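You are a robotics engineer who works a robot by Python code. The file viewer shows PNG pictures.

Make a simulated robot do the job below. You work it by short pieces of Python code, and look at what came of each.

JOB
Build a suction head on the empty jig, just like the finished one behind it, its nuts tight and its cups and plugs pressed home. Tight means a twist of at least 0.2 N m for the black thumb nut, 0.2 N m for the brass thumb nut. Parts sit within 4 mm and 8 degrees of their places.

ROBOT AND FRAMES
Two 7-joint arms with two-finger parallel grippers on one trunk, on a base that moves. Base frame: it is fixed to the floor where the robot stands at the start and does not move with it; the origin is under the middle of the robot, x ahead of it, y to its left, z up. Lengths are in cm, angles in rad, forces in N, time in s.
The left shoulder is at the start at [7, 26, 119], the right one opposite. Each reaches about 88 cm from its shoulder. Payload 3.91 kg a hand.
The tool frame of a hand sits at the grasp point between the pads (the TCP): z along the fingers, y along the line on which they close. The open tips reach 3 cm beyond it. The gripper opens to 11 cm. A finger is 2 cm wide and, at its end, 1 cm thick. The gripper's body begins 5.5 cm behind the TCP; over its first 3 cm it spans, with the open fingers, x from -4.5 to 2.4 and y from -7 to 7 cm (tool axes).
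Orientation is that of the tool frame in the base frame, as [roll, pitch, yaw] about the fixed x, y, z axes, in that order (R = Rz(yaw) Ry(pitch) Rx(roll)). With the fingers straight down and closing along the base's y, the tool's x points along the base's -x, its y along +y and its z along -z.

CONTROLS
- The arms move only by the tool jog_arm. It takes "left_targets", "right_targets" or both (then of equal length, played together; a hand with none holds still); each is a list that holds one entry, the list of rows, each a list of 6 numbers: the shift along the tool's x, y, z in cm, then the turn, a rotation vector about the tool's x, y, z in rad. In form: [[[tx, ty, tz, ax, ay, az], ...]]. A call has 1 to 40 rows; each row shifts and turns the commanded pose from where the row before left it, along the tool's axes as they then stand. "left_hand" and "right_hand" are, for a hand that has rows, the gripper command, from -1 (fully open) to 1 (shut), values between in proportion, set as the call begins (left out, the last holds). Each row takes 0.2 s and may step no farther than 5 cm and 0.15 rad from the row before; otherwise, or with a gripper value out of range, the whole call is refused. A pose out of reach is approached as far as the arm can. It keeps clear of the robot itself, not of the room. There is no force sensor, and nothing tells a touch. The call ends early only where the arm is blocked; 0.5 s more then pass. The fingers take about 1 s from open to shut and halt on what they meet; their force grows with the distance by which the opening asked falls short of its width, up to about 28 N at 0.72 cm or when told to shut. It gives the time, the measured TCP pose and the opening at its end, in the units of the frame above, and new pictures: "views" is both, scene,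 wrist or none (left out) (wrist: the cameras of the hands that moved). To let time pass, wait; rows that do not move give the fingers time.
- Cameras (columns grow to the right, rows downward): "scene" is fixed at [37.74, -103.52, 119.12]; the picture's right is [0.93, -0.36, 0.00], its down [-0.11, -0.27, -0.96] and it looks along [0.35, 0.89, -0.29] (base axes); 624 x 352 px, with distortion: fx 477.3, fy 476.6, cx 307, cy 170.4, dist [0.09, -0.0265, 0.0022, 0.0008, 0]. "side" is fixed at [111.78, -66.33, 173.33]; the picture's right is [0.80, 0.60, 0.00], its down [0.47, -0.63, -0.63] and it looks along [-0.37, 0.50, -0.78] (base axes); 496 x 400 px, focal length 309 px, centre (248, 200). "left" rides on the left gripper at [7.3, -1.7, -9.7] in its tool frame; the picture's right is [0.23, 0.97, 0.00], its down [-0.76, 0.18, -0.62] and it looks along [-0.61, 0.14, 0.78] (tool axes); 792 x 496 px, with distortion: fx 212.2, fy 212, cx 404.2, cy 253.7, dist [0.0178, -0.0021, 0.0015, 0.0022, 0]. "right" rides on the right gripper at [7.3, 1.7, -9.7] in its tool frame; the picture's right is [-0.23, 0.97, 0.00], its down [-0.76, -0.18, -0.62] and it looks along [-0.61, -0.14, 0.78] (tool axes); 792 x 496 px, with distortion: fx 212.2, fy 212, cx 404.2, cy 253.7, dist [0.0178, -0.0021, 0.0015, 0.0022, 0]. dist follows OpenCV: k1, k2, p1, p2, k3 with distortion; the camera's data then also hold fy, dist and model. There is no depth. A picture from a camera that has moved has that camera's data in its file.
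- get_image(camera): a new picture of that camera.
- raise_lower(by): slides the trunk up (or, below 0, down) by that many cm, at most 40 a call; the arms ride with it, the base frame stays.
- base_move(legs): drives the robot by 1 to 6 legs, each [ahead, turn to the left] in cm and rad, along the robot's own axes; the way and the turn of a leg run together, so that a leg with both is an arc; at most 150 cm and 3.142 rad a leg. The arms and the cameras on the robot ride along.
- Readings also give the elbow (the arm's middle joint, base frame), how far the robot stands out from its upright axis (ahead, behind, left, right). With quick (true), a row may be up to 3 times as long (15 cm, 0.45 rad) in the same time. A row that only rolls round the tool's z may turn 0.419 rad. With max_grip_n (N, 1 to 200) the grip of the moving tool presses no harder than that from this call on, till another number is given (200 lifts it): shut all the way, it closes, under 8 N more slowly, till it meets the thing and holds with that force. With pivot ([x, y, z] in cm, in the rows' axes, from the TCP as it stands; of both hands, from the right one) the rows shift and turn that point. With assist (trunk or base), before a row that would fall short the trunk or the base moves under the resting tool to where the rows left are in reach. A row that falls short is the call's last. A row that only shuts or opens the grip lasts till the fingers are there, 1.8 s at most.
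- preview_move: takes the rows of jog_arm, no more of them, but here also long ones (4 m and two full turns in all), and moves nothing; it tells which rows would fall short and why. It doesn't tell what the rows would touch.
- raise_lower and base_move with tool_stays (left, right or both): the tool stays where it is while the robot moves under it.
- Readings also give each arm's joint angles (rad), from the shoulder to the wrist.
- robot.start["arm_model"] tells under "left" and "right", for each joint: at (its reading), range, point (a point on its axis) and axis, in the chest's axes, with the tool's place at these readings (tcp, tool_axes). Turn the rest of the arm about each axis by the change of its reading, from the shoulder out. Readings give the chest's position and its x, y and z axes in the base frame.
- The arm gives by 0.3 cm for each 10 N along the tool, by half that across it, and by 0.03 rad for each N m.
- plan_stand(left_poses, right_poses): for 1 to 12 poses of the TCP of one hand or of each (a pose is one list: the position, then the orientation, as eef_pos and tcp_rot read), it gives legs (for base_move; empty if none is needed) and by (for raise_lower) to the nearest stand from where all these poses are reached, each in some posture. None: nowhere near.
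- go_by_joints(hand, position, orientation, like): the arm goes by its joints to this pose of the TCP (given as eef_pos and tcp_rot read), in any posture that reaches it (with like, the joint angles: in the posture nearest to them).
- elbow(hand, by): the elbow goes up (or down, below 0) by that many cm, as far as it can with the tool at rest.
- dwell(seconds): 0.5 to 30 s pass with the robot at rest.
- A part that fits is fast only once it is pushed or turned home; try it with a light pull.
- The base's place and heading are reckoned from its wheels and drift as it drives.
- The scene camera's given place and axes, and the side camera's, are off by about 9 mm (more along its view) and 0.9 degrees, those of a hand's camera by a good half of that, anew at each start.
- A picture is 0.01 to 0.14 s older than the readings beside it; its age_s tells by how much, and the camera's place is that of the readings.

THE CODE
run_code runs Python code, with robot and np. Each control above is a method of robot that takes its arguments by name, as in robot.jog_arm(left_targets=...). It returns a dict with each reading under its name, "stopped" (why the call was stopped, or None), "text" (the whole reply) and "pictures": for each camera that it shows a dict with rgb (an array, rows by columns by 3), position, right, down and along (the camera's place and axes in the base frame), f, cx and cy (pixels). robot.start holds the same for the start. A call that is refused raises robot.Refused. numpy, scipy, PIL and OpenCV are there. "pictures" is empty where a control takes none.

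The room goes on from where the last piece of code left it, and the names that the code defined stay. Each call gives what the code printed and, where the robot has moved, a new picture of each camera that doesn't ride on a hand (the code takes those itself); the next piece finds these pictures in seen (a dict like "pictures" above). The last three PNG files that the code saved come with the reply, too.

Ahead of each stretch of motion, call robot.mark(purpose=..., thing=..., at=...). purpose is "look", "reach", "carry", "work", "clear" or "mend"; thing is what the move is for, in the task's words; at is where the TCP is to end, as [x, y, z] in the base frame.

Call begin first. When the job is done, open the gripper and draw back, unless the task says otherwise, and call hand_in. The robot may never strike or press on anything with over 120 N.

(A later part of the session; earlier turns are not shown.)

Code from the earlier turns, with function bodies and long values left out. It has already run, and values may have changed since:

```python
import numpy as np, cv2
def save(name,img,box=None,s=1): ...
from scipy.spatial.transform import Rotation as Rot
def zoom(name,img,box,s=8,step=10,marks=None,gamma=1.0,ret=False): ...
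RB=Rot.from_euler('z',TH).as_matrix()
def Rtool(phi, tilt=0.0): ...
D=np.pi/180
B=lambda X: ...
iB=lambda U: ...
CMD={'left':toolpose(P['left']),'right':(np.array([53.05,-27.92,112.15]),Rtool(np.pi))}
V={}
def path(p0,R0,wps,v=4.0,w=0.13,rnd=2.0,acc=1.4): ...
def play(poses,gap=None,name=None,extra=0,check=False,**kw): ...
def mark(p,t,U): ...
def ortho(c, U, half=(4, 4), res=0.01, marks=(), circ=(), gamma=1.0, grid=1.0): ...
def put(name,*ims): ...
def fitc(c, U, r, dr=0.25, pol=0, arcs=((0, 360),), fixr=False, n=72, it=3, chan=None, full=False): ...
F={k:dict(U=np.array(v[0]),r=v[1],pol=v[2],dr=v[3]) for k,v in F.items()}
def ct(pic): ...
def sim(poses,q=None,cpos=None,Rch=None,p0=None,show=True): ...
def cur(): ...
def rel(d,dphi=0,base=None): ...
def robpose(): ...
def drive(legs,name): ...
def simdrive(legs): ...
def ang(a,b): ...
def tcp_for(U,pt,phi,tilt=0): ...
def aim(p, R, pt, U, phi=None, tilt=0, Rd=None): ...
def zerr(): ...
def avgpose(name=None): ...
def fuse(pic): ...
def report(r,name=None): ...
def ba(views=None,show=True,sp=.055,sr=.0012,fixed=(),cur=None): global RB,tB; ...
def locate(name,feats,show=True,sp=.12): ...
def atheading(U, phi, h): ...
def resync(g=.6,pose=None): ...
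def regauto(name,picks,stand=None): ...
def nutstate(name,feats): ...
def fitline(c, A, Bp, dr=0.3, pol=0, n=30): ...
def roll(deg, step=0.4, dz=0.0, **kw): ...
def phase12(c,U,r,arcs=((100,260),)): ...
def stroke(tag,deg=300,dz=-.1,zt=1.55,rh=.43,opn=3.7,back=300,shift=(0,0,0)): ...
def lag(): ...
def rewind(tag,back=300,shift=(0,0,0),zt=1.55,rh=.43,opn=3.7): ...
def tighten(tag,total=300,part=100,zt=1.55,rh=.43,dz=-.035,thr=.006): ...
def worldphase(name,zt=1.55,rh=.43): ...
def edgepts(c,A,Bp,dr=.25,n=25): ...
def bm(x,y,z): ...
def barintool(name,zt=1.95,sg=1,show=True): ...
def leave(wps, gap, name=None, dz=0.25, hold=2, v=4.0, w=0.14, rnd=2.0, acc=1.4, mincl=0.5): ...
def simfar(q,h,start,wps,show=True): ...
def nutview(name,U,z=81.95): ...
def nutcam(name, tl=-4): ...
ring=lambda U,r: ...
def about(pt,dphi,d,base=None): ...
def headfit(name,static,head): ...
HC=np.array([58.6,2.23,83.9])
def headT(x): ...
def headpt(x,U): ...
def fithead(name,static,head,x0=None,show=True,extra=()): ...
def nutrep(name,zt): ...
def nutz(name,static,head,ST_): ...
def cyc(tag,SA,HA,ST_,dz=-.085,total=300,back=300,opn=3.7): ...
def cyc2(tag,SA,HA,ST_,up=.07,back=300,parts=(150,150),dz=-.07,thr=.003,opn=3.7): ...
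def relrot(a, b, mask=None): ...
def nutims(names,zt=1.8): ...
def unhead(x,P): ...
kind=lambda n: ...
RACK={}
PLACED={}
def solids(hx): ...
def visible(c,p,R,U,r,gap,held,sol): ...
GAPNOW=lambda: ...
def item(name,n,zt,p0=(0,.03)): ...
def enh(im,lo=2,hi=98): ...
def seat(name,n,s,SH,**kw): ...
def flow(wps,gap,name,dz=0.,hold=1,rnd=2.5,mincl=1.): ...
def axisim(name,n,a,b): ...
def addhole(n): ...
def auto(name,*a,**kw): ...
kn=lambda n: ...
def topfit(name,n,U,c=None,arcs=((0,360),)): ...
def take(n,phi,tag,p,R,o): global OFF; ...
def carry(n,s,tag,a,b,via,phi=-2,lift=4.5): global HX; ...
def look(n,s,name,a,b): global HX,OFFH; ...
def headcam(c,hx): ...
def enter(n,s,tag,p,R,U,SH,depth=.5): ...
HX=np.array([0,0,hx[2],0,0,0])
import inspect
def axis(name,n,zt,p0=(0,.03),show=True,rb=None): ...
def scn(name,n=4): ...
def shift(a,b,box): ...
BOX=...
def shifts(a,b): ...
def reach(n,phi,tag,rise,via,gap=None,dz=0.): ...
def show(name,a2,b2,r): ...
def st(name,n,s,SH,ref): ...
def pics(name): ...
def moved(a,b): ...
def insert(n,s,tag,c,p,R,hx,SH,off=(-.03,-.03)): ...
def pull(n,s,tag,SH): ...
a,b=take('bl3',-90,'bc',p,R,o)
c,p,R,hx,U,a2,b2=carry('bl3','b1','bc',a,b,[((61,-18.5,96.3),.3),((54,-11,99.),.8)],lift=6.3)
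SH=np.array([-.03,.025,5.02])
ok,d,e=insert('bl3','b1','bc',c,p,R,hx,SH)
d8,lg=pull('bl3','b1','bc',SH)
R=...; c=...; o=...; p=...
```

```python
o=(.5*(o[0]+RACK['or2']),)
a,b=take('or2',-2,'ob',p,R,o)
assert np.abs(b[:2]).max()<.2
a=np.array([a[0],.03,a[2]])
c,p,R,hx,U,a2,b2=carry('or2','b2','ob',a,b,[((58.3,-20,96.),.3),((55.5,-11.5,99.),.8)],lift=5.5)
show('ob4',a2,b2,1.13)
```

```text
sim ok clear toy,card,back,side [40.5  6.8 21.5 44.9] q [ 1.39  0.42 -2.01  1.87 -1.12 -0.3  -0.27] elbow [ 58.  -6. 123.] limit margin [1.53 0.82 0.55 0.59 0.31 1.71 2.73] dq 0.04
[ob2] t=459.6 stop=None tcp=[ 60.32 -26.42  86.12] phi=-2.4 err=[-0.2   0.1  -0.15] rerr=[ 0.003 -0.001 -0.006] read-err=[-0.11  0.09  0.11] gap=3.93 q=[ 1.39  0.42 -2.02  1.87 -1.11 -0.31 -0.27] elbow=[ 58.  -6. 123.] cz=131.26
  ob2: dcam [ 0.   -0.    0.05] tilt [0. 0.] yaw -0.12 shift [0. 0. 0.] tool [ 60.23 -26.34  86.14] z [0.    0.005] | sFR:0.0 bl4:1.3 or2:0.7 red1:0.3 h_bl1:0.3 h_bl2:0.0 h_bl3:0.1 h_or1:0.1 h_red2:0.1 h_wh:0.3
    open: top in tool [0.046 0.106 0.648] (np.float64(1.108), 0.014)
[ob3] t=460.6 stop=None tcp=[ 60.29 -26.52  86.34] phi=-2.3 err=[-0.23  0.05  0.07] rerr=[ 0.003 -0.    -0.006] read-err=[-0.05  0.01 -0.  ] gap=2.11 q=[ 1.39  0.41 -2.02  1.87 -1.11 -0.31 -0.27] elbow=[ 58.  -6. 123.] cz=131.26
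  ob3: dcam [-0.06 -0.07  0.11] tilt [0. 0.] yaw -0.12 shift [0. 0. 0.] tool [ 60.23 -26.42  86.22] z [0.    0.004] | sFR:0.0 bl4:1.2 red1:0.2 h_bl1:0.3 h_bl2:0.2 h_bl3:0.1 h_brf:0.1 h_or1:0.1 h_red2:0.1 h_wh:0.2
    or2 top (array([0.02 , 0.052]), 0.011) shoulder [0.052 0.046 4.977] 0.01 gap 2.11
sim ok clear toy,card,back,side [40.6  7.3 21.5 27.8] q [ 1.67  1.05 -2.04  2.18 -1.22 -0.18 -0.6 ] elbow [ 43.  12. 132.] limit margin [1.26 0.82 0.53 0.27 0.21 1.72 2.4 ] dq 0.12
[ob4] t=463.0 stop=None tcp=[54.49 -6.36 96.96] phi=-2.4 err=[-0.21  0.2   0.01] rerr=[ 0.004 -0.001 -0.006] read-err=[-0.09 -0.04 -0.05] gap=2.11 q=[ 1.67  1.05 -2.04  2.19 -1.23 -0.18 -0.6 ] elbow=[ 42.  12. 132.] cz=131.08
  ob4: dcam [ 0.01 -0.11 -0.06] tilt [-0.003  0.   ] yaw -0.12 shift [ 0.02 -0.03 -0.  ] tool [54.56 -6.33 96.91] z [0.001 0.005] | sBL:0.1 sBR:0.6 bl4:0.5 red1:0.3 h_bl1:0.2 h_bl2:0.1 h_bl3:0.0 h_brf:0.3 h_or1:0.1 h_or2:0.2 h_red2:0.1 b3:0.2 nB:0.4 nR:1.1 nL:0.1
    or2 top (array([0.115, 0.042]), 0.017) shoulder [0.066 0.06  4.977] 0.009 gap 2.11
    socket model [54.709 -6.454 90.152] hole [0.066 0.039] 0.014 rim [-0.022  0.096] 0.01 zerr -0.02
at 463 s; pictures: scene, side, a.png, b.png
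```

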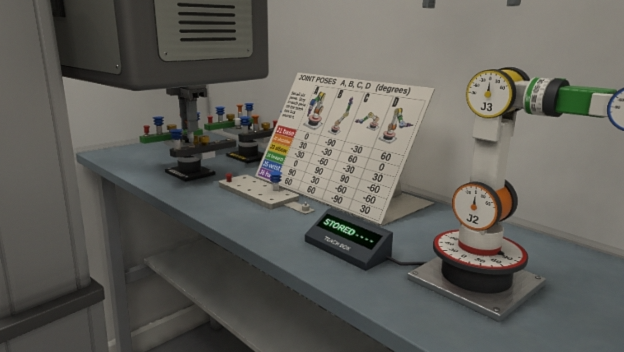

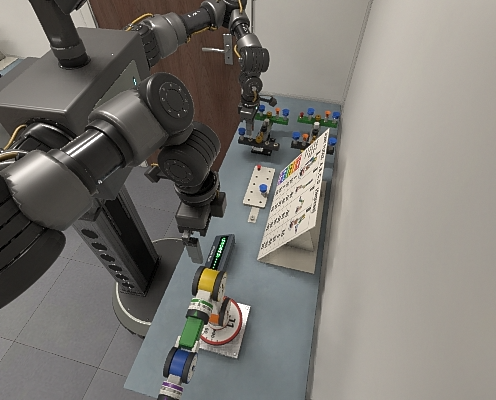

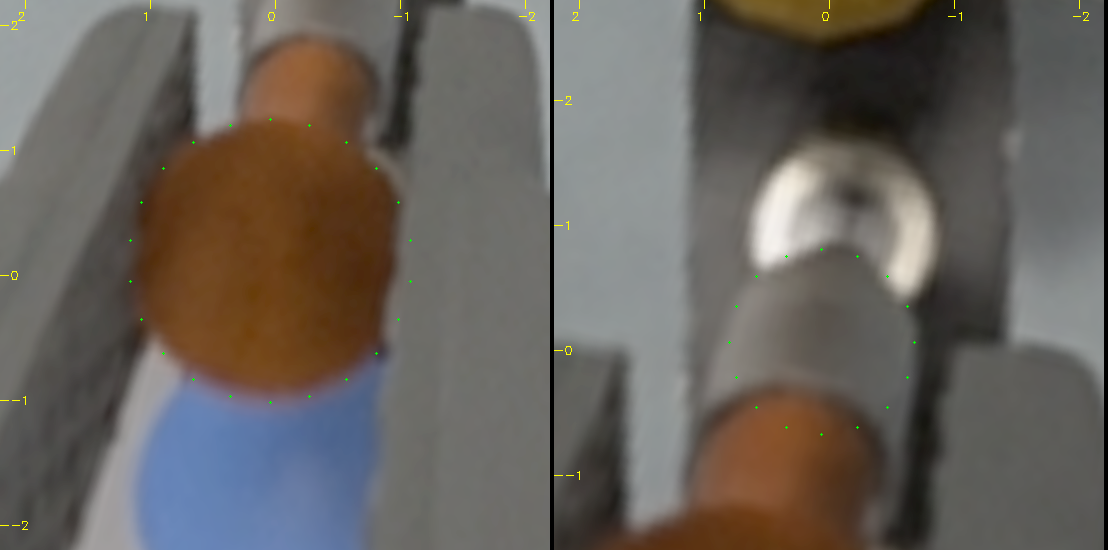

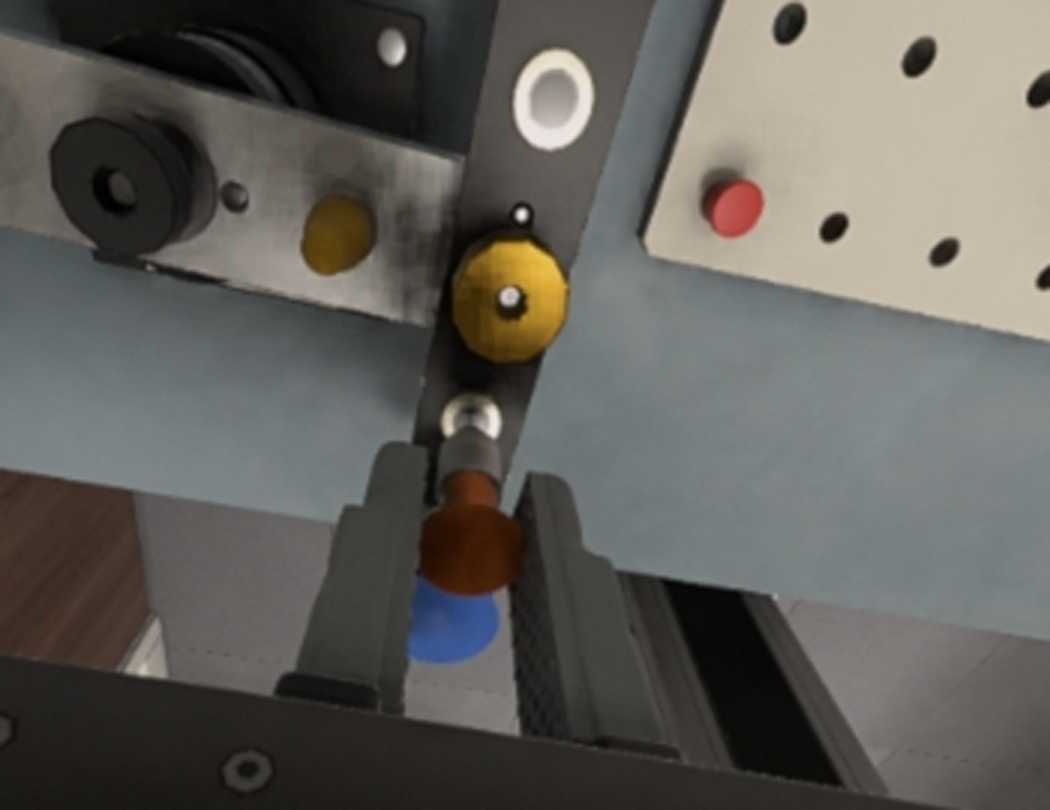

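```python
SH=np.array([.055,.055,5.0])
ok,d,e=insert('or2','b2','ob',c,p,R,hx,SH,off=(-.03,-.04));print(ok,d,e)
```

```text
target [54.649 -6.401 90.   ] err [-0.03   0.039  1.91 ]
[ob5] t=464.1 stop=None tcp=[54.65 -6.4  95.31] phi=-2.3 err=[-0.06  0.19 -0.15] rerr=[ 0.003  0.001 -0.006] read-err=[-0.06 -0.17  0.09] gap=2.11 q=[ 1.63  1.04 -2.05  2.16 -1.2  -0.21 -0.62] elbow=[ 43.  12. 131.] cz=131.08
  ob5: dcam [-0.08  0.01 -0.05] tilt [-0.004  0.004] yaw -0.1 shift [ 0.02 -0.02 -0.  ] tool [54.63 -6.37 95.4 ] z [-0.001  0.005] | sBL:0.1 sBR:0.5 bl4:0.5 red1:0.3 h_bl1:0.1 h_bl2:0.1 h_bl3:0.0 h_brf:0.2 h_or1:0.1 h_or2:0.2 h_red2:0.1 b3:0.1 nB:0.6 nR:1.0 nL:0.1
   shoulder over socket [-0.06  0.04  0.21] zerr -0.1 cmd z 95.46 pnp-cmd [-0.09  0.22 -0.06]
    or2 top (array([0.078, 0.04 ]), 0.017) shoulder [0.097 0.053 5.   ] 0.017 gap 2.11
   shift px ob4 -> ob5 {'gF': [0.01, 0.0], 'gB': [-0.0, 0.02], 'bF': [0.01, 0.01], 'bB': [0.01, 0.01], 'red': [-0.01, -0.0], 'jig': [0.01, 0.01]}
   gap to seat 0.4
   load -0.02 err [ 0.026 -0.001  0.398]
[ob6] t=464.8 stop=None tcp=[54.63 -6.39 95.05] phi=-2.3 err=[-0.07  0.2  -0.02] rerr=[ 0.003 -0.001 -0.006] read-err=[-0.17  0.02  0.08] gap=2.11 q=[ 1.62  1.04 -2.05  2.15 -1.19 -0.22 -0.63] elbow=[ 43.  12. 131.] cz=131.08
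  ob6: dcam [ 0.02 -0.1   0.03] tilt [-0.003  0.001] yaw -0.13 shift [ 0.01 -0.02 -0.  ] tool [54.61 -6.35 95.01] z [0.001 0.005] | sBL:0.0 sBR:0.5 bl4:0.6 red1:0.3 h_bl1:0.1 h_bl2:0.2 h_bl3:0.1 h_brf:0.1 h_or1:0.1 h_or2:0.1 h_red2:0.1 b3:0.2 nB:0.5 nR:1.0 nL:0.1
   shoulder over socket [-0.05  0.07 -0.15] zerr 0.03 cmd z 95.06 pnp-cmd [-0.1   0.25 -0.06]
    or2 top (array([0.079, 0.052]), 0.022) shoulder [ 0.147 -0.004  5.   ] 0.012 gap 2.11
   shift px ob4 -> ob6 {'gF': [0.0, -0.01], 'gB': [0.01, 0.01], 'bF': [0.01, 0.01], 'bB': [0.01, 0.01], 'red': [-0.01, 0.01], 'jig': [0.01, 0.01]}
   gap to seat 0.01
[ob7] t=465.6 stop=None tcp=[54.55 -6.5  94.99] phi=-2.2 err=[-0.16  0.1   0.23] rerr=[ 0.01  -0.002 -0.004] read-err=[-0.08 -0.07 -0.06] gap=2.11 q=[ 1.62  1.04 -2.05  2.15 -1.19 -0.22 -0.62] elbow=[ 43.  12. 131.] cz=131.06
  ob7: dcam [-0.08 -0.09 -0.05] tilt [-0.     0.001] yaw -0.08 shift [ 0.01 -0.02  0.  ] tool [54.58 -6.41 94.95] z [0.003 0.01 ] | sBL:0.1 sBR:0.5 bl4:0.8 red1:0.2 h_bl1:0.1 h_bl2:0.1 h_bl3:0.0 h_brf:0.3 h_or1:0.2 h_or2:0.1 h_red2:0.1 b3:0.2 nB:0.4 nR:1.0 nL:0.1
   shoulder over socket [-0.07  0.05 -0.18] zerr 0.2 cmd z 94.76 pnp-cmd [-0.12  0.18  0.18]
    or2 top (array([0.08 , 0.047]), 0.026) shoulder [ 0.152 -0.026  5.   ] 0.011 gap 2.11
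   shift px ob4 -> ob7 {'gF': [-0.01, 0.01], 'gB': [-0.01, -0.04], 'bF': [0.03, 0.11], 'bB': [0.09, 0.06], 'red': [-0.05, -0.03], 'jig': [0.0, 0.01]}
   gap to seat -0.05
True [-0.067  0.051 -0.183] [ 0.001 -0.021 -0.055]
at 466 s; pictures: scene, side, b.png, a.png
```

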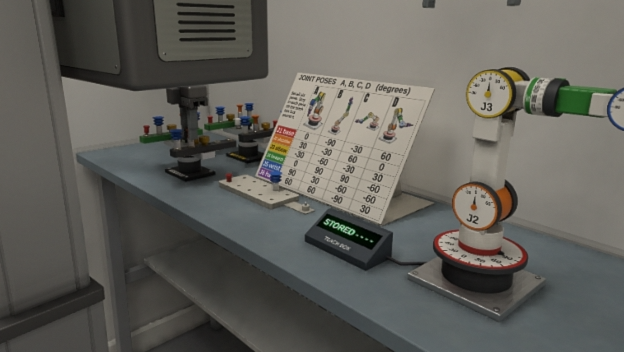

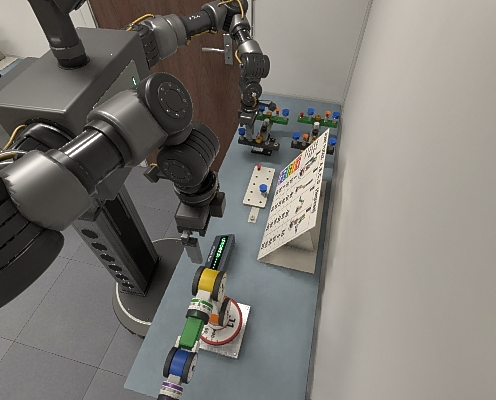

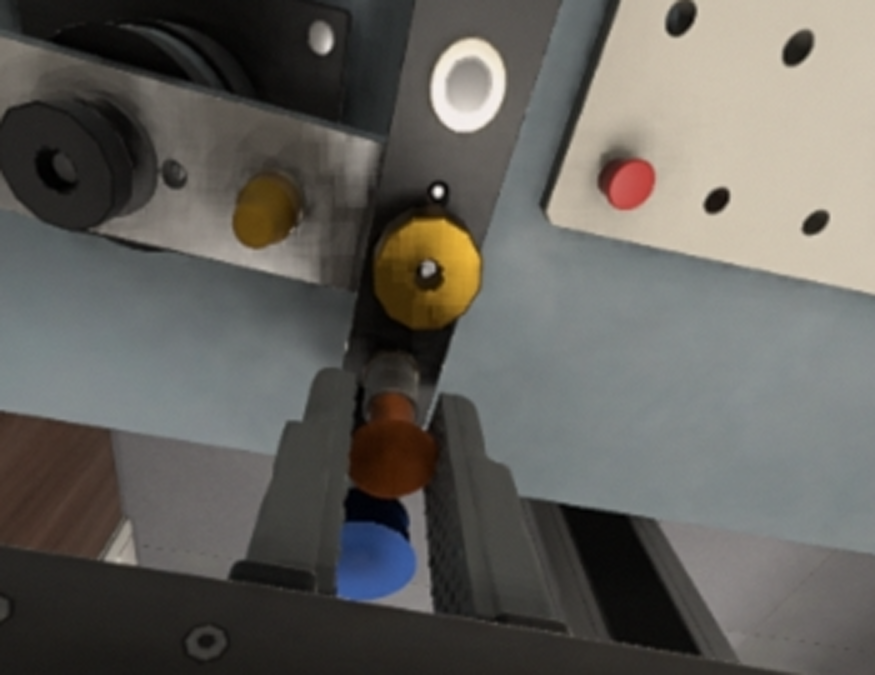

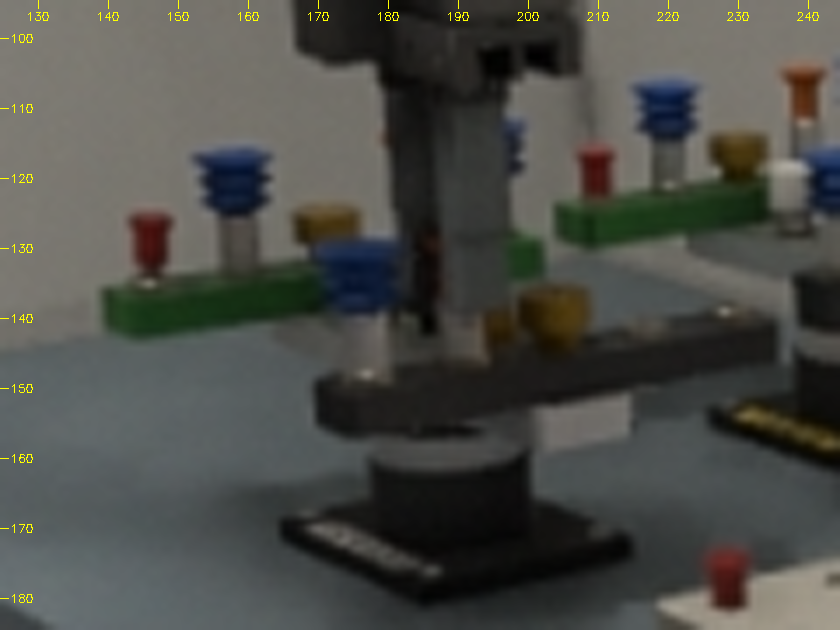

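```python
d8,lg=pull('or2','b2','ob',SH)
if d8[2]<d[2]+.08 and lg>.08:
    PLACED['b2']=('or2',94.37)
    c,p,R,o=reach('red1',-90,'rb',4.2,[((59.3,-12.8,97.5),.75)],gap=3.1,dz=-.3)
    scn('rb1');shifts('ob4','rb1');pics('rb1')
else: pics('ob8')
```

```text
[ob8] t=466.3 stop=None tcp=[54.66 -6.44 95.07] phi=-2.3 err=[-0.05  0.15 -0.14] rerr=[ 0.003 -0.    -0.005] read-err=[-0.19 -0.03  0.02] gap=2.11 q=[ 1.62  1.04 -2.05  2.16 -1.19 -0.22 -0.62] elbow=[ 43.  12. 131.] cz=131.18
  ob8: dcam [-0.06 -0.07 -0.01] tilt [-0.007  0.002] yaw -0.04 shift [ 0.02 -0.02 -0.  ] tool [54.6  -6.34 95.05] z [0.    0.005] | sBL:0.1 sBR:0.5 bl4:0.6 red1:0.3 h_bl1:0.1 h_bl2:0.2 h_bl3:0.1 h_brf:0.2 h_or1:0.1 h_or2:0.1 h_red2:0.1 b3:0.2 nB:0.7 nR:1.0 nL:0.2
   shoulder over socket [-0.08  0.05 -0.16] zerr -0.13 cmd z 95.22 pnp-cmd [-0.1   0.25 -0.17]
    or2 top (array([0.083, 0.045]), 0.02) shoulder [0.355 0.07  5.   ] 0.017 gap 2.11
   shift px ob4 -> ob8 {'gF': [0.01, 0.01], 'gB': [-0.0, 0.03], 'bF': [0.06, -0.02], 'bB': [0.02, -0.0], 'red': [-0.04, 0.02], 'jig': [0.01, 0.01]}
   gap to seat 0.05
   pull lag 0.17 hand rose 0.1
sim ok clear toy,card,back,side [50.1  8.2 24.3 27.7] q [ 1.45  0.72 -2.09  1.88 -1.02 -0.26 -2.12] elbow [ 52.   4. 126.] limit margin [1.24 1.12 0.48 0.3  0.19 1.75 0.89] dq 0.06
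[rb1] t=470.5 stop=None tcp=[ 60.55 -14.02  86.95] phi=-90.3 err=[ 0.04 -0.03 -0.02] rerr=[ 0.002  0.003 -0.006] read-err=[-0.22  0.04  0.08] gap=3.12 q=[ 1.45  0.72 -2.09  1.88 -1.02 -0.26 -2.12] elbow=[ 52.   4. 126.] cz=131.13
  rb1: dcam [-0.05  0.08  0.14] tilt [0. 0.] yaw -0.12 shift [0. 0. 0.] tool [ 60.46 -13.84  86.93] z [-0.003  0.002] | red1:1.5 h_bl1:0.4 h_bl2:0.3 h_bl3:0.3 h_or1:0.1 h_red2:0.1
    red1 [ 60.351 -13.971  83.09 ] (np.float64(0.807), 0.021) model [ 60.32 -13.86  83.09]
   shift px ob4 -> rb1 {'gF': [-0.01, 0.01], 'gB': [-0.16, 0.01], 'bF': [0.16, -0.0], 'bB': [-0.32, 0.35], 'red': [-0.03, 0.03], 'jig': [0.14, -0.05]}
at 471 s; pictures: scene, side, b.png, a.png
```

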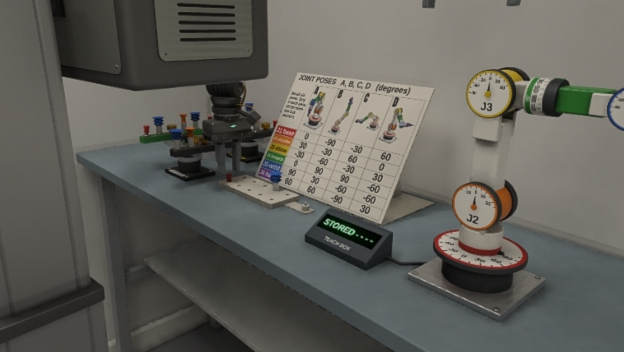

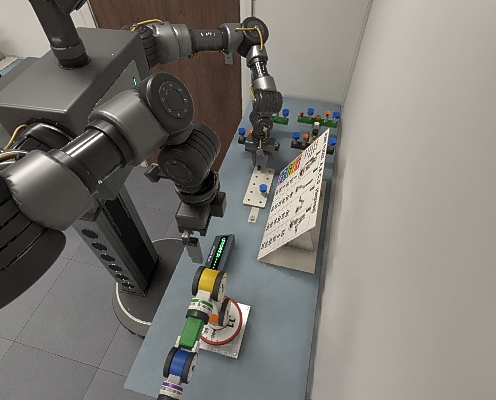

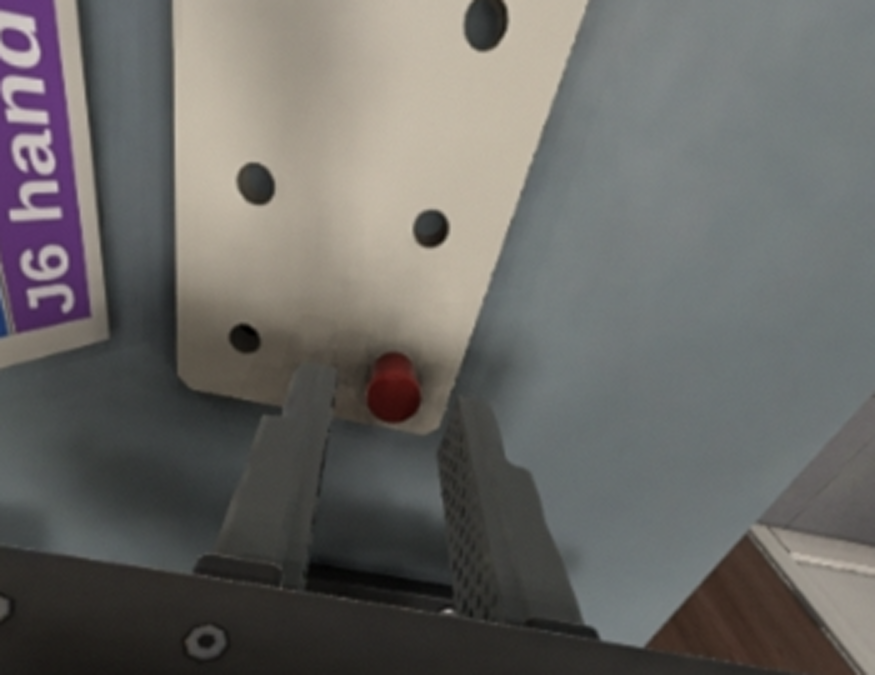

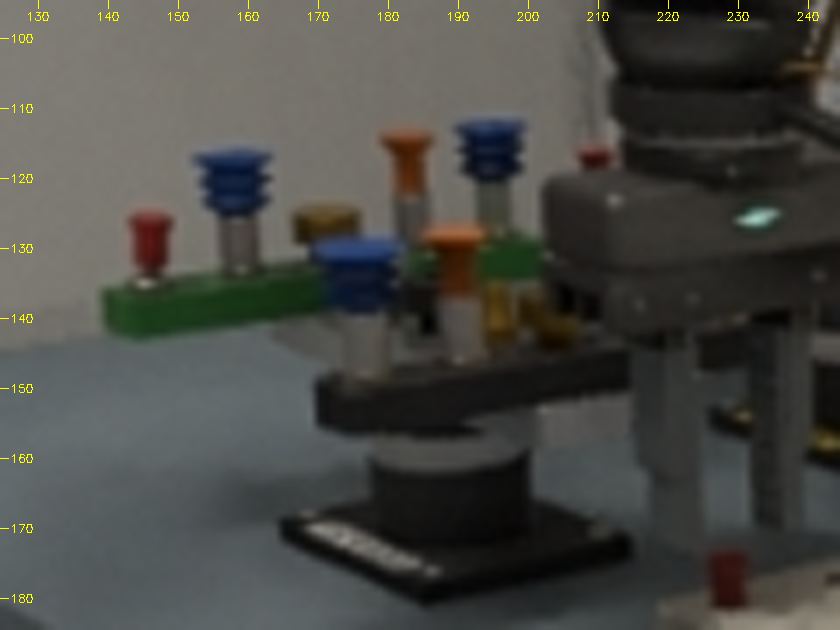

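```python
o=(RACK['red1']+np.array([.01,-.02,0]),)
a,b=take('red1',-90,'rb',p,R,o)
print(a,b)
assert np.abs(b[:2]).max()<.2
c,p,R,hx,U,a2,b2=carry('red1','b3','rb',a,b,[((60.9,-12.3,96.5),.7)],lift=6.)
k=ct(V['rb4'])
i1=ortho(k,[0,0,a2[2]],half=(1.8,1.8),res=.007,gamma=.6,circ=[(a2,.775)])
i2=ortho(k,[.6,0,b2[2]],half=(1.8,1.8),res=.007,gamma=.7,circ=[(b2,.6)])
put('a.png',i1,i2);save('b.png',V['rb4'],(250,60,600,330),3.)
```

```text
sim ok clear toy,card,back,side [50.1  7.5 24.3 35.6] q [ 1.4   0.7  -2.1   1.82 -0.98 -0.27 -2.15] elbow [ 52.   3. 124.] limit margin [1.53 1.1  0.47 0.65 0.46 1.73 0.85] dq 0.03
[rb2] t=471.5 stop=None tcp=[ 60.2  -14.07  84.64] phi=-90.2 err=[-0.22 -0.05  0.07] rerr=[ 0.001  0.003 -0.004] read-err=[ 0.01  0.15 -0.09] gap=3.12 q=[ 1.4   0.7  -2.09  1.82 -0.98 -0.28 -2.16] elbow=[ 52.   4. 125.] cz=131.13
  rb2: dcam [-0.16 -0.01  0.16] tilt [0. 0.] yaw -0.12 shift [0. 0. 0.] tool [ 60.35 -13.86  84.46] z [-0.003  0.001] | h_bl1:0.4 h_bl2:0.2 h_bl3:0.3 h_or1:0.1 h_red2:0.1
    open: top in tool [ 0.1   -0.023  1.369] (np.float64(0.838), 0.031)
[rb3] t=472.5 stop=None tcp=[ 60.21 -14.08  84.62] phi=-90.2 err=[-0.21 -0.06  0.05] rerr=[ 0.001  0.003 -0.004] read-err=[ 0.01  0.16 -0.08] gap=1.43 q=[ 1.4   0.7  -2.09  1.82 -0.98 -0.28 -2.16] elbow=[ 52.   4. 125.] cz=131.13
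  rb3: dcam [-0.16 -0.01  0.16] tilt [0. 0.] yaw -0.12 shift [0. 0. 0.] tool [ 60.36 -13.87  84.45] z [-0.002  0.001] | h_bl1:0.3 h_bl2:0.2 h_bl3:0.3 h_or1:0.2 h_red2:0.1
    red1 top [0.042 0.029 1.365] 0.025 shoulder [0.02  0.055 3.255] 0.008 gap 1.43
[0.042 0.029 1.365] [0.02  0.055 3.255]
sim ok clear toy,card,back,side [50.1  7.7 20.  30.5] q [ 1.59  0.92 -1.96  1.89 -1.21 -0.11 -0.73] elbow [ 47.   9. 130.] limit margin [1.34 1.11 0.48 0.5  0.22 1.74 0.86] dq 0.06
[rb4] t=476.1 stop=None tcp=[61.81 -6.68 95.09] phi=-2.4 err=[-0.14  0.07 -0.13] rerr=[ 0.005 -0.003 -0.007] read-err=[-0.04  0.13  0.04] gap=1.43 q=[ 1.6   0.92 -1.98  1.9  -1.2  -0.12 -0.73] elbow=[ 47.   9. 131.] cz=131.28
  rb4: dcam [-0.02 -0.02 -0.03] tilt [-0.007  0.006] yaw 0.02 shift [ 0.01 -0.07 -0.  ] tool [61.82 -6.57 95.12] z [0.003 0.005] | sBL:0.0 sBR:0.5 bl4:0.5 h_bl1:0.1 h_bl2:0.2 h_bl3:0.1 h_brf:0.2 h_or1:0.1 h_or2:0.1 h_red1:0.1 h_red2:0.0 b4:0.1 nB:0.3 nL:0.3
    red1 top [-0.004  0.033  1.365] 0.002 shoulder [ 0.005 -0.01   3.255] 0.013 gap 1.43
    socket model [61.944 -6.632 90.181] hole [0.049 0.007] 0.012 rim [-0.048  0.05 ] 0.018 zerr -0.11
at 476 s; pictures: scene, side, a.png, b.png
```

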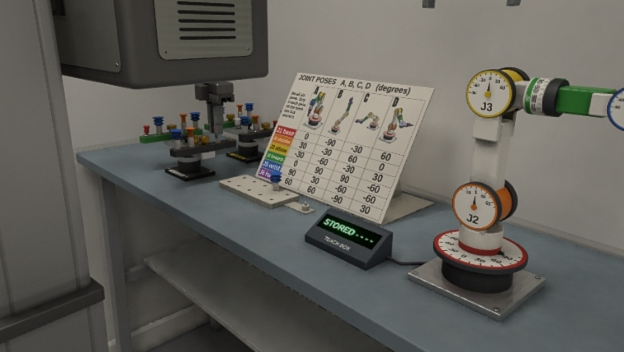

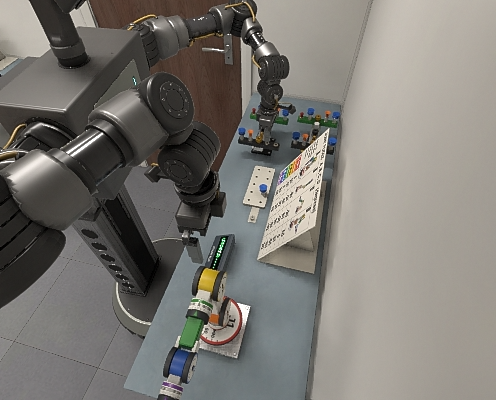

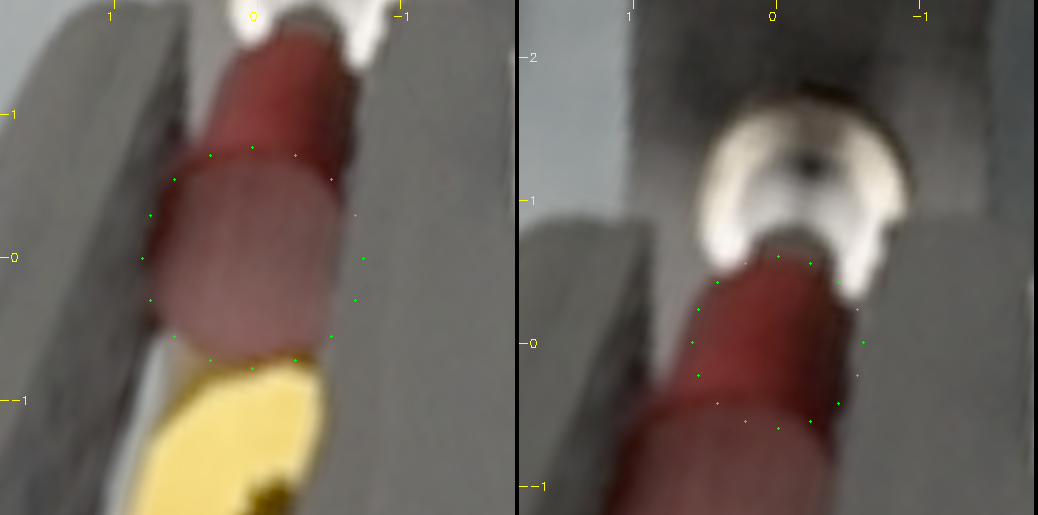

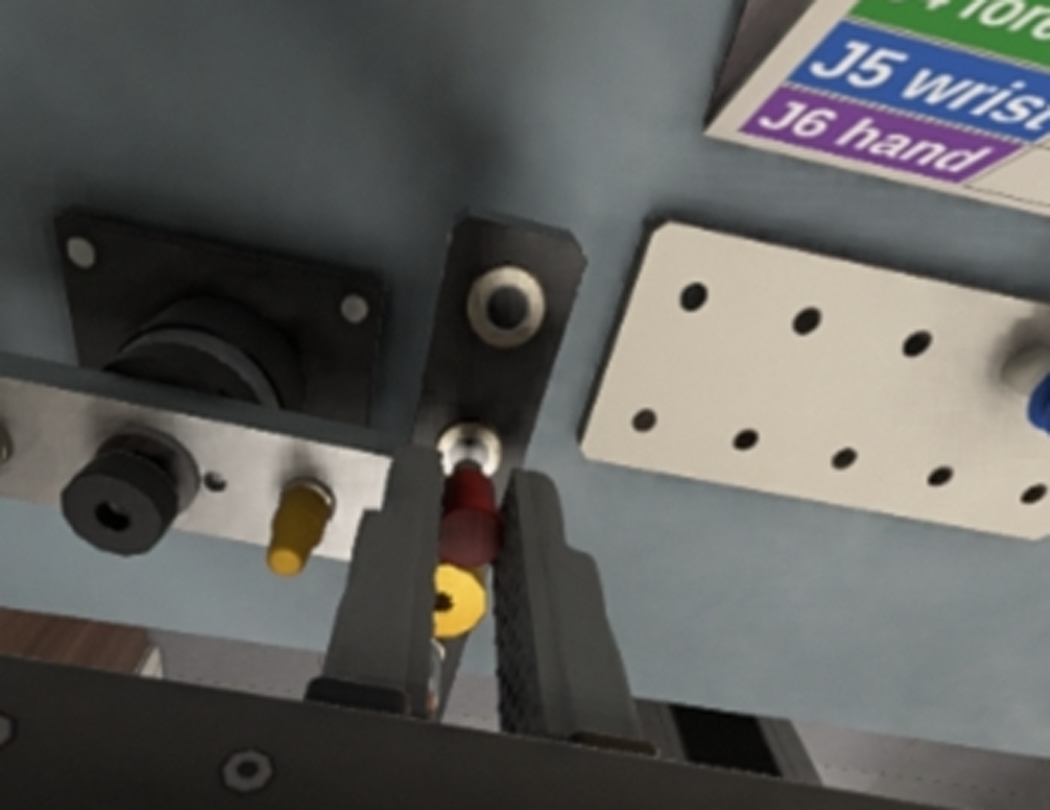

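```python
src=inspect.getsource(insert).replace('o[2]<.02','o[2]<.026');exec(src)
SH=np.array([-.015,.015,3.29])
ok,d,e=insert('red1','b3','rb',c,p,R,hx,SH,off=(-.01,-.03));print(ok,d,e)
```

```text
target [61.864 -6.616 90.   ] err [-0.05   0.045  1.827]
[rb5] t=477.3 stop=None tcp=[61.91 -6.76 93.99] phi=-2.4 err=[-0.08  0.03  0.17] rerr=[ 0.005 -0.003 -0.007] read-err=[-0.05 -0.14  0.  ] gap=1.43 q=[ 1.57  0.91 -1.98  1.88 -1.18 -0.13 -0.74] elbow=[ 47.   9. 130.] cz=131.28
  rb5: dcam [-0.13 -0.08  0.03] tilt [-0.01   0.011] yaw 0.01 shift [ 0.   -0.08  0.  ] tool [61.9  -6.68 93.91] z [0.004 0.006] | sBL:0.2 sBR:0.4 bl4:0.3 h_bl1:0.3 h_bl2:0.1 h_bl3:0.0 h_brf:0.2 h_or1:0.0 h_or2:0.1 h_red1:0.2 h_red2:0.0 b4:0.1 nB:0.3 nL:0.2
   shoulder over socket [-0.07 -0.05  0.41] zerr 0.17 cmd z 93.82 pnp-cmd [-0.09  0.11  0.1 ]
    red1 top [-0.039  0.025  1.4  ] 0.015 shoulder [-0.021 -0.052  3.29 ] 0.014 gap 1.43
   shift px rb4 -> rb5 {'gF': [0.04, -0.01], 'gB': [0.01, 0.01], 'bF': [0.01, 0.03], 'bB': [0.02, 0.01], 'red': [0.01, 0.01], 'jig': [0.01, 0.0]}
   gap to seat 0.62
   load 0.2 err [ 0.036 -0.058  0.624]
False [-0.068 -0.046  0.413] [ 0.036 -0.058  0.624]
at 477 s; pictures: scene, side, b.png, a.png
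```

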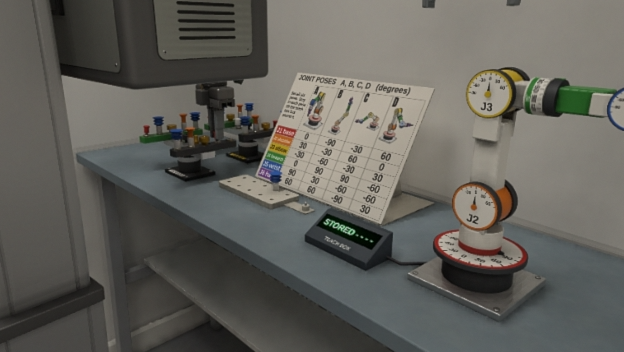

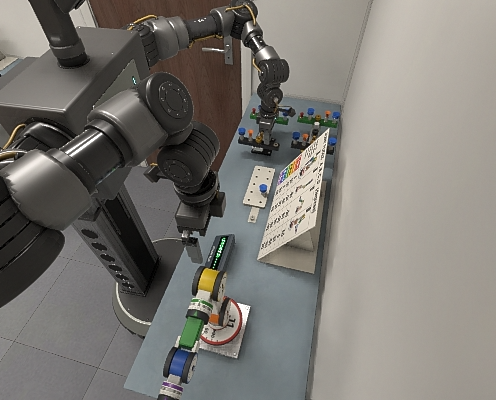

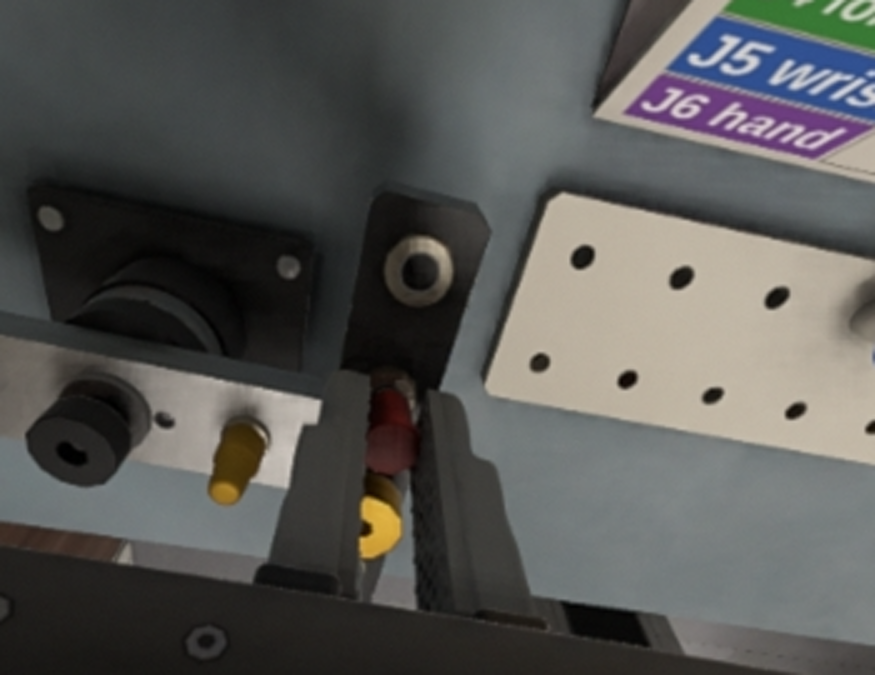

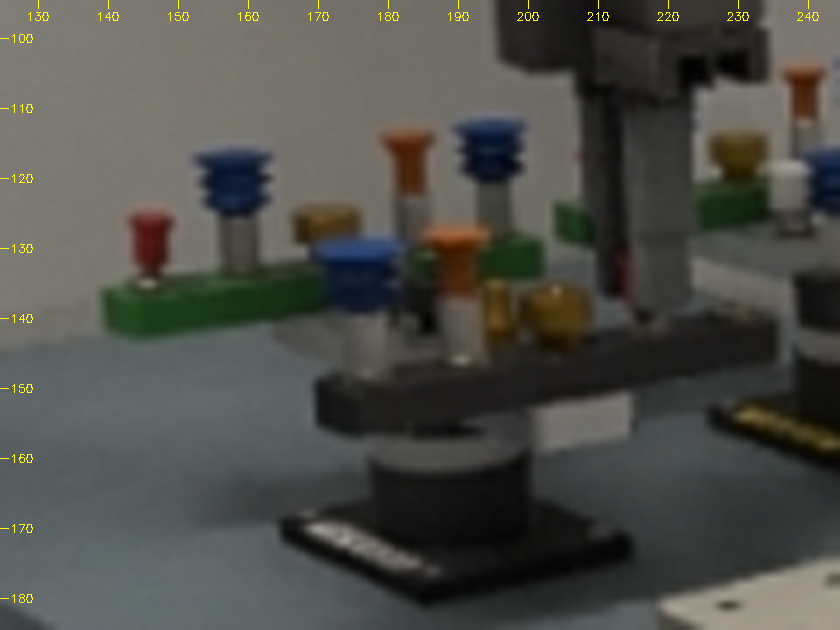

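```python
T=np.array([61.864,-6.616,90.])
mark('work','red plug',cur()[0]-[0,0,.6])
play([rel([-.01,.04,-.18]),rel([-.02,.06,-.38])],name='rb6')
c,p,R,hx,d=st('rb6','red1','b3',SH,'rb4');print((p+R@SH-T).round(3));pics('rb6')
```

```text
[rb6] t=478.0 stop=None tcp=[61.85 -6.88 93.67] phi=-2.5 err=[-0.12 -0.14  0.23] rerr=[ 0.004 -0.006 -0.009] read-err=[-0.09 -0.09  0.  ] gap=1.43 q=[ 1.56  0.91 -1.98  1.88 -1.17 -0.14 -0.75] elbow=[ 47.   9. 130.] cz=131.29
  rb6: dcam [-0.11 -0.1  -0.05] tilt [0.012 0.014] yaw -0.08 shift [ 0.   -0.07  0.  ] tool [61.9  -6.78 93.65] z [0.007 0.003] | sBL:0.3 sBR:0.4 bl4:0.3 h_bl1:0.2 h_bl2:0.1 h_bl3:0.1 h_brf:0.1 h_or1:0.1 h_or2:0.1 h_red1:0.2 h_red2:0.1 b4:0.1 nB:0.5 nL:0.2
   shoulder over socket [-0.07 -0.02  0.33] zerr 0.23 cmd z 93.44 pnp-cmd [-0.08 -0.05  0.21]
    red1 top [-0.046  0.032  1.4  ] 0.017 shoulder [-0.029 -0.026  3.29 ] 0.008 gap 1.43
   shift px rb4 -> rb6 {'gF': [0.11, -0.38], 'gB': [0.07, 0.03], 'bF': [0.1, 0.01], 'bB': [0.07, 0.51], 'red': [0.31, -0.69], 'jig': [0.01, 0.0]}
   gap to seat 0.36
[ 0.039 -0.168  0.358]
at 478 s; pictures: scene, side, b.png, a.png
```

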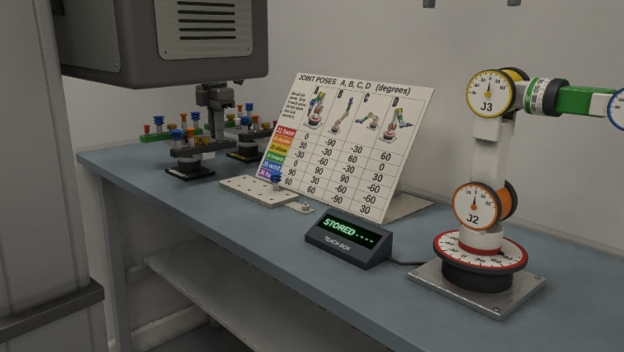

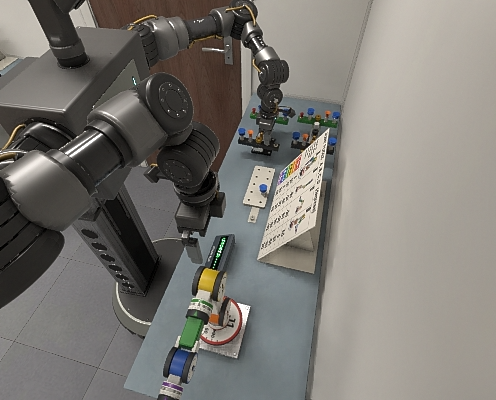

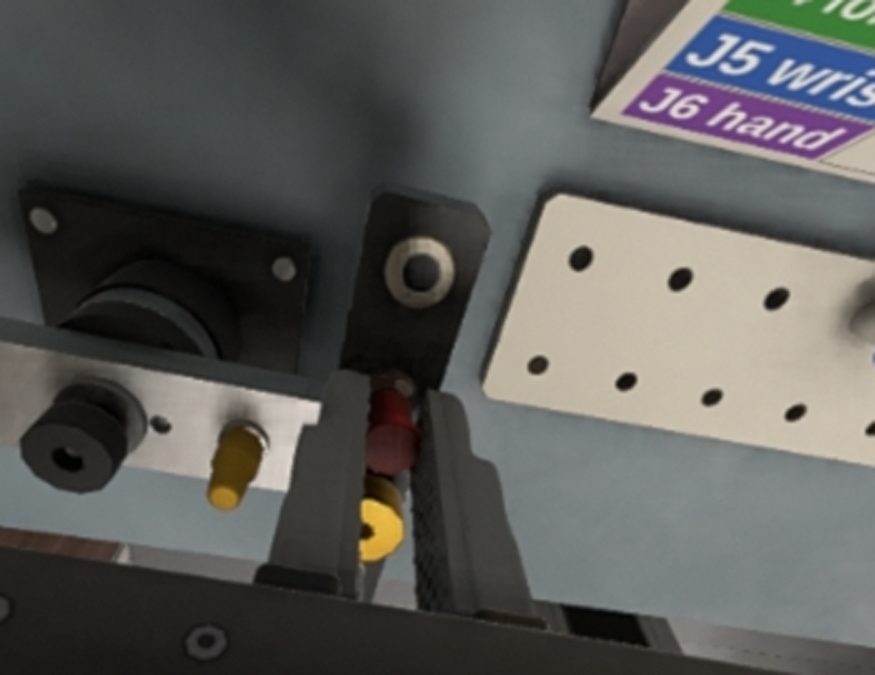

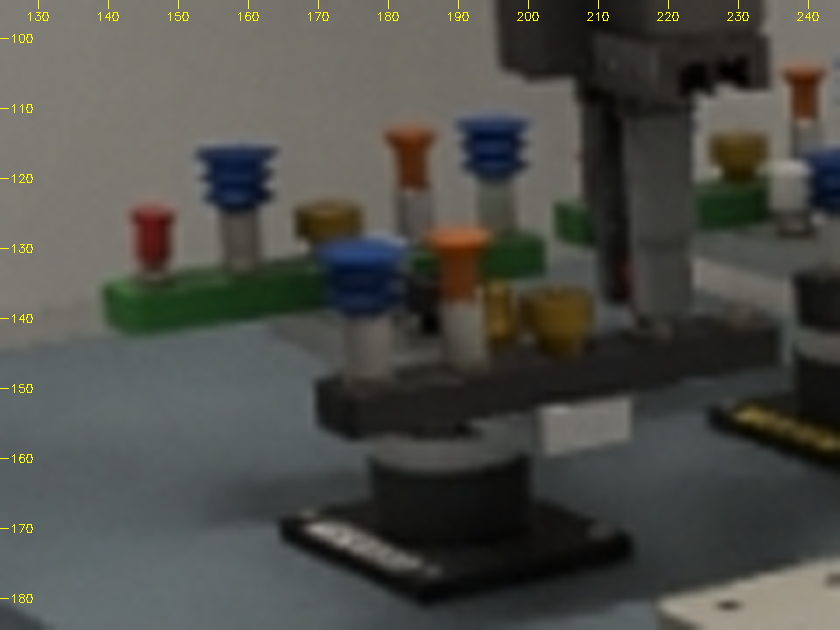

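```python
for n in ['nB','nR','nL','b3','g1','b4','g2']+[k for k in F if k.startswith('top_')]: print(n,F[n])
print(HC,HX)
print([k for k in F])
def Rpress(phi,al):
    # tool down at roll phi, then turned about its own x by al (positive lowers the +y finger)
    return Rtool(phi*D)@Rot.from_rotvec([al,0,0]).as_matrix()
print((Rpress(0,.1)@[0,5,0]).round(2))
N=headpt(HX,F['nB']['U'])
for s in ('b3','g1'):
    P=headpt(HX,F[s]['U']);d=(N-P)[:2];L=np.linalg.norm(d);d/=L
    sg=-1 if s=='b3' else 1
    phi=np.degrees(np.arctan2(sg*d[0],-sg*d[1]));al=sg*np.arctan2(92.4-N[2],L)
    print(s,L,phi,al)
    Rp=Rpress(phi,al);U=np.r_[(N+P)[:2]/2,95.]
    sim(path(*CMD['left'],[rel([0,0,5]),(iB(U+[0,0,3.5]),RB@Rp),(iB(U-[0,0,1.5]),RB@Rp)],4,.14,2,1.4))
```

```text
nB {'U': array([58.574,  2.215, 90.65 ]), 'r': 0.44, 'pol': 1, 'dr': 0.2}
nR {'U': array([58.31 , -6.565, 91.77 ]), 'r': 1.27, 'pol': -1, 'dr': 0.2, 'chan': (1, 0.3, -0.8)}
nL {'U': array([58.8 , 11.02, 91.77]), 'r': 1.27, 'pol': -1, 'dr': 0.2, 'chan': (1, 0.3, -0.8)}
b3 {'U': array([61.893, -6.609, 90.12 ]), 'r': 0.445, 'pol': 1, 'dr': 0.25}
g1 {'U': array([51.615, 11.184, 90.12 ]), 'r': 0.44, 'pol': 1, 'dr': 0.25}
b4 {'U': array([65.475, -6.691, 90.12 ]), 'r': 0.445, 'pol': 1, 'dr': 0.25}
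g2 {'U': array([55.199, 11.105, 90.12 ]), 'r': 0.44, 'pol': 1, 'dr': 0.25}
[58.6   2.23 83.9 ] [0. 0. 0. 0. 0. 0.]
['sFL', 'sFR', 'sBL', 'sBR', 'boss', 'pinB', 'pinL', 'fl', 'flh1', 'flh2', 'tFL', 'tBL', 'tFR', 'fl2', 'stud', 'kL', 'kR', 'wsh', 'red1', 'red2', 'b1', 'b2', 'b3', 'b4', 'bl1', 'bl2', 'Tb1', 'Tb2', 'Tb3', 'Tb4', 'TkR', 'Tnut', 'Tbr', 'g1', 'g2', 'g3', 'g4', 'or1', 'or2', 'brf', 'bl3', 'bl4', 'wh', 'nB', 'nR', 'nL', 'h_wh', 'h_brf', 'h_red2', 'h_bl2', 'h_or1', 'h_bl1', 'h_bl3', 'h_or2', 'h_red1']
[ 0.   -4.98 -0.5 ]
b3 9.427552015237042 20.632217647809494 -0.18353710834211504
sim ok clear toy,card,back,side [60.4 10.9 20.1 26.2] q [ 1.52  1.13 -1.95  1.83 -1.02 -0.02 -0.62] elbow [ 40.  13. 129.] limit margin [1.31 1.31 0.59 0.59 0.22 1.89 2.25] dq 0.06
g1 11.351858363421025 37.82770885018049 0.15295568943246976
sim ok clear toy,card,back,side [60.4 10.9 20.1 25.8] q [ 1.59  1.15 -2.04  1.8  -1.27 -0.15 -0.35] elbow [ 39.  13. 130.] limit margin [1.27 1.31 0.52 0.57 0.08 1.86 2.25] dq 0.06
at 478 s; pictures: none, as the robot has not moved
```

```python
def presspose(s,g,zP,zN,P=None,t=.8):
    N=headpt(HX,F['nB']['U']);P0=headpt(HX,F[s]['U']);d=(N-P0)[:2];d/=np.linalg.norm(d);sg=-1 if s=='b3' else 1
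    P=P0[:2] if P is None else np.array(P,float)[:2]
    phi=np.degrees(np.arctan2(sg*d[0],-sg*d[1]));Rp=Rpress(phi,sg*np.arcsin((zP-zN)/(g+t)))
    eP=np.array([0,.03-sg*g/2,2.95]);eN=np.array([0,.03+sg*(g/2+t),2.95])
    return np.r_[P,zP]-Rp@eP,Rp,eP,eN
def W(U,R): return (iB(U),RB@R)
PLACED['b3']=('red1',92.45)
G=9.5
Uh,Rh,eP,eN=presspose('b3',G,93.5,91.65,P=[61.88,-6.6])
print(Uh,(Uh+Rh@eP).round(2),(Uh+Rh@eN).round(2))
mark('reach','red plug',Uh-[0,0,1.])
p0=rel([0,-.05,.4]);ps=[p0]*3+path(*p0,[rel([0,-.05,3.2]),W(Uh+[.09,-.14,.5],Rh),W(Uh+[.09,-.14,.03],Rh)],3.,.12,1.,1.2)
ok,mn,q=sim(ps);assert ok and mn.min()>1
for a_,b_ in ps: print((B(a_)+RB.T@b_@eP).round(1),(B(a_)+RB.T@b_@eN).round(1))
```

```text
[60.036 -1.703 95.543] [61.88 -6.6  93.5 ] [58.31  2.88 91.65]
sim ok clear toy,card,back,side [60.3 10.7 20.1 26.2] q [ 1.56  1.15 -1.93  1.86 -1.07 -0.   -0.61] elbow [ 39.  13. 130.] limit margin [1.35 1.31 0.58 0.61 0.25 1.88 2.25] dq 0.06
[ 61.8 -11.6  90.9] [62.2 -1.3 90.9]
[ 61.8 -11.6  90.9] [62.2 -1.3 90.9]
[ 61.8 -11.6  90.9] [62.2 -1.3 90.9]
[ 61.8 -11.6  91.7] [62.2 -1.3 91.7]
[ 61.8 -11.4  93.4] [62.1 -1.1 93.4]
[ 61.8 -10.4  93.8] [61.2 -0.1 93.3]
[61.9 -9.1 93.8] [60.1  1.  92.9]
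[61.9 -7.8 93.9] [59.2  2.  92.5]
[62.  -6.9 93.9] [58.5  2.6 92.1]
[62.  -6.7 93.5] [58.4  2.7 91.7]
at 478 s; pictures: none, as the robot has not moved
```

```python
play(ps,G,'pa1',check=True)
c,p,R,hx=auto('pa1',stilt=.01)
g=GAPNOW();eP=np.array([0,.03+g/2,2.95]);eN=np.array([0,.03-g/2-.8,2.95])
print((p+R@eP).round(2),(p+R@eN).round(2),'pnp-cmd',(p-cur()[0]).round(2))
P=headpt(hx,F['b3']['U']);o=fitc(c,np.r_[P[:2],92.4],.775,.3,-1,chan=(1,-.5,-.5));print(P,o)
scn('pa1');shifts('rb4','pa1')
save('b.png',V['pa1'],(200,60,650,350),2.6)
zoom('a.png',robot.get_image(camera='scene')['pictures']['scene'],(125,95,245,185),s=7)
```

```text
[pa1] t=480.4 stop=None tcp=[60.02 -1.77 95.63] phi=20.2 err=[-0.11  0.08  0.06] rerr=[-0.001  0.004 -0.007] read-err=[-0.04  0.05 -0.08] gap=9.49 q=[ 1.55  1.16 -1.9   1.87 -1.09 -0.   -0.61] elbow=[ 39.  13. 130.] cz=131.26
  pa1: dcam [ 0.04 -0.1  -0.06] tilt [-0.001 -0.001] yaw -0.08 shift [ 0.02  0.02 -0.  ] tool [60.11 -1.7  95.57] z [ 0.059 -0.168] | sBL:0.0 sBR:0.4 h_bl2:0.1 h_bl3:0.1 h_brf:0.2 h_or1:0.2 h_or2:0.2 b4:0.1 nR:0.6 nL:0.0
[61.91 -6.61 93.52] [58.41  2.89 91.68] pnp-cmd [-0.01  0.14 -0.01]
[61.895 -6.592 90.128] (array([61.861, -6.7  , 92.4  ]), np.float64(0.762), 0.02)
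   shift px rb4 -> pa1 {'gF': [0.02, 0.02], 'gB': [0.0, -0.02], 'bF': [-0.04, -0.03], 'bB': [-0.0, -0.01], 'red': [-0.01, 0.01], 'jig': [0.01, 0.0]}
at 480 s; pictures: scene, side, b.png, a.png
```

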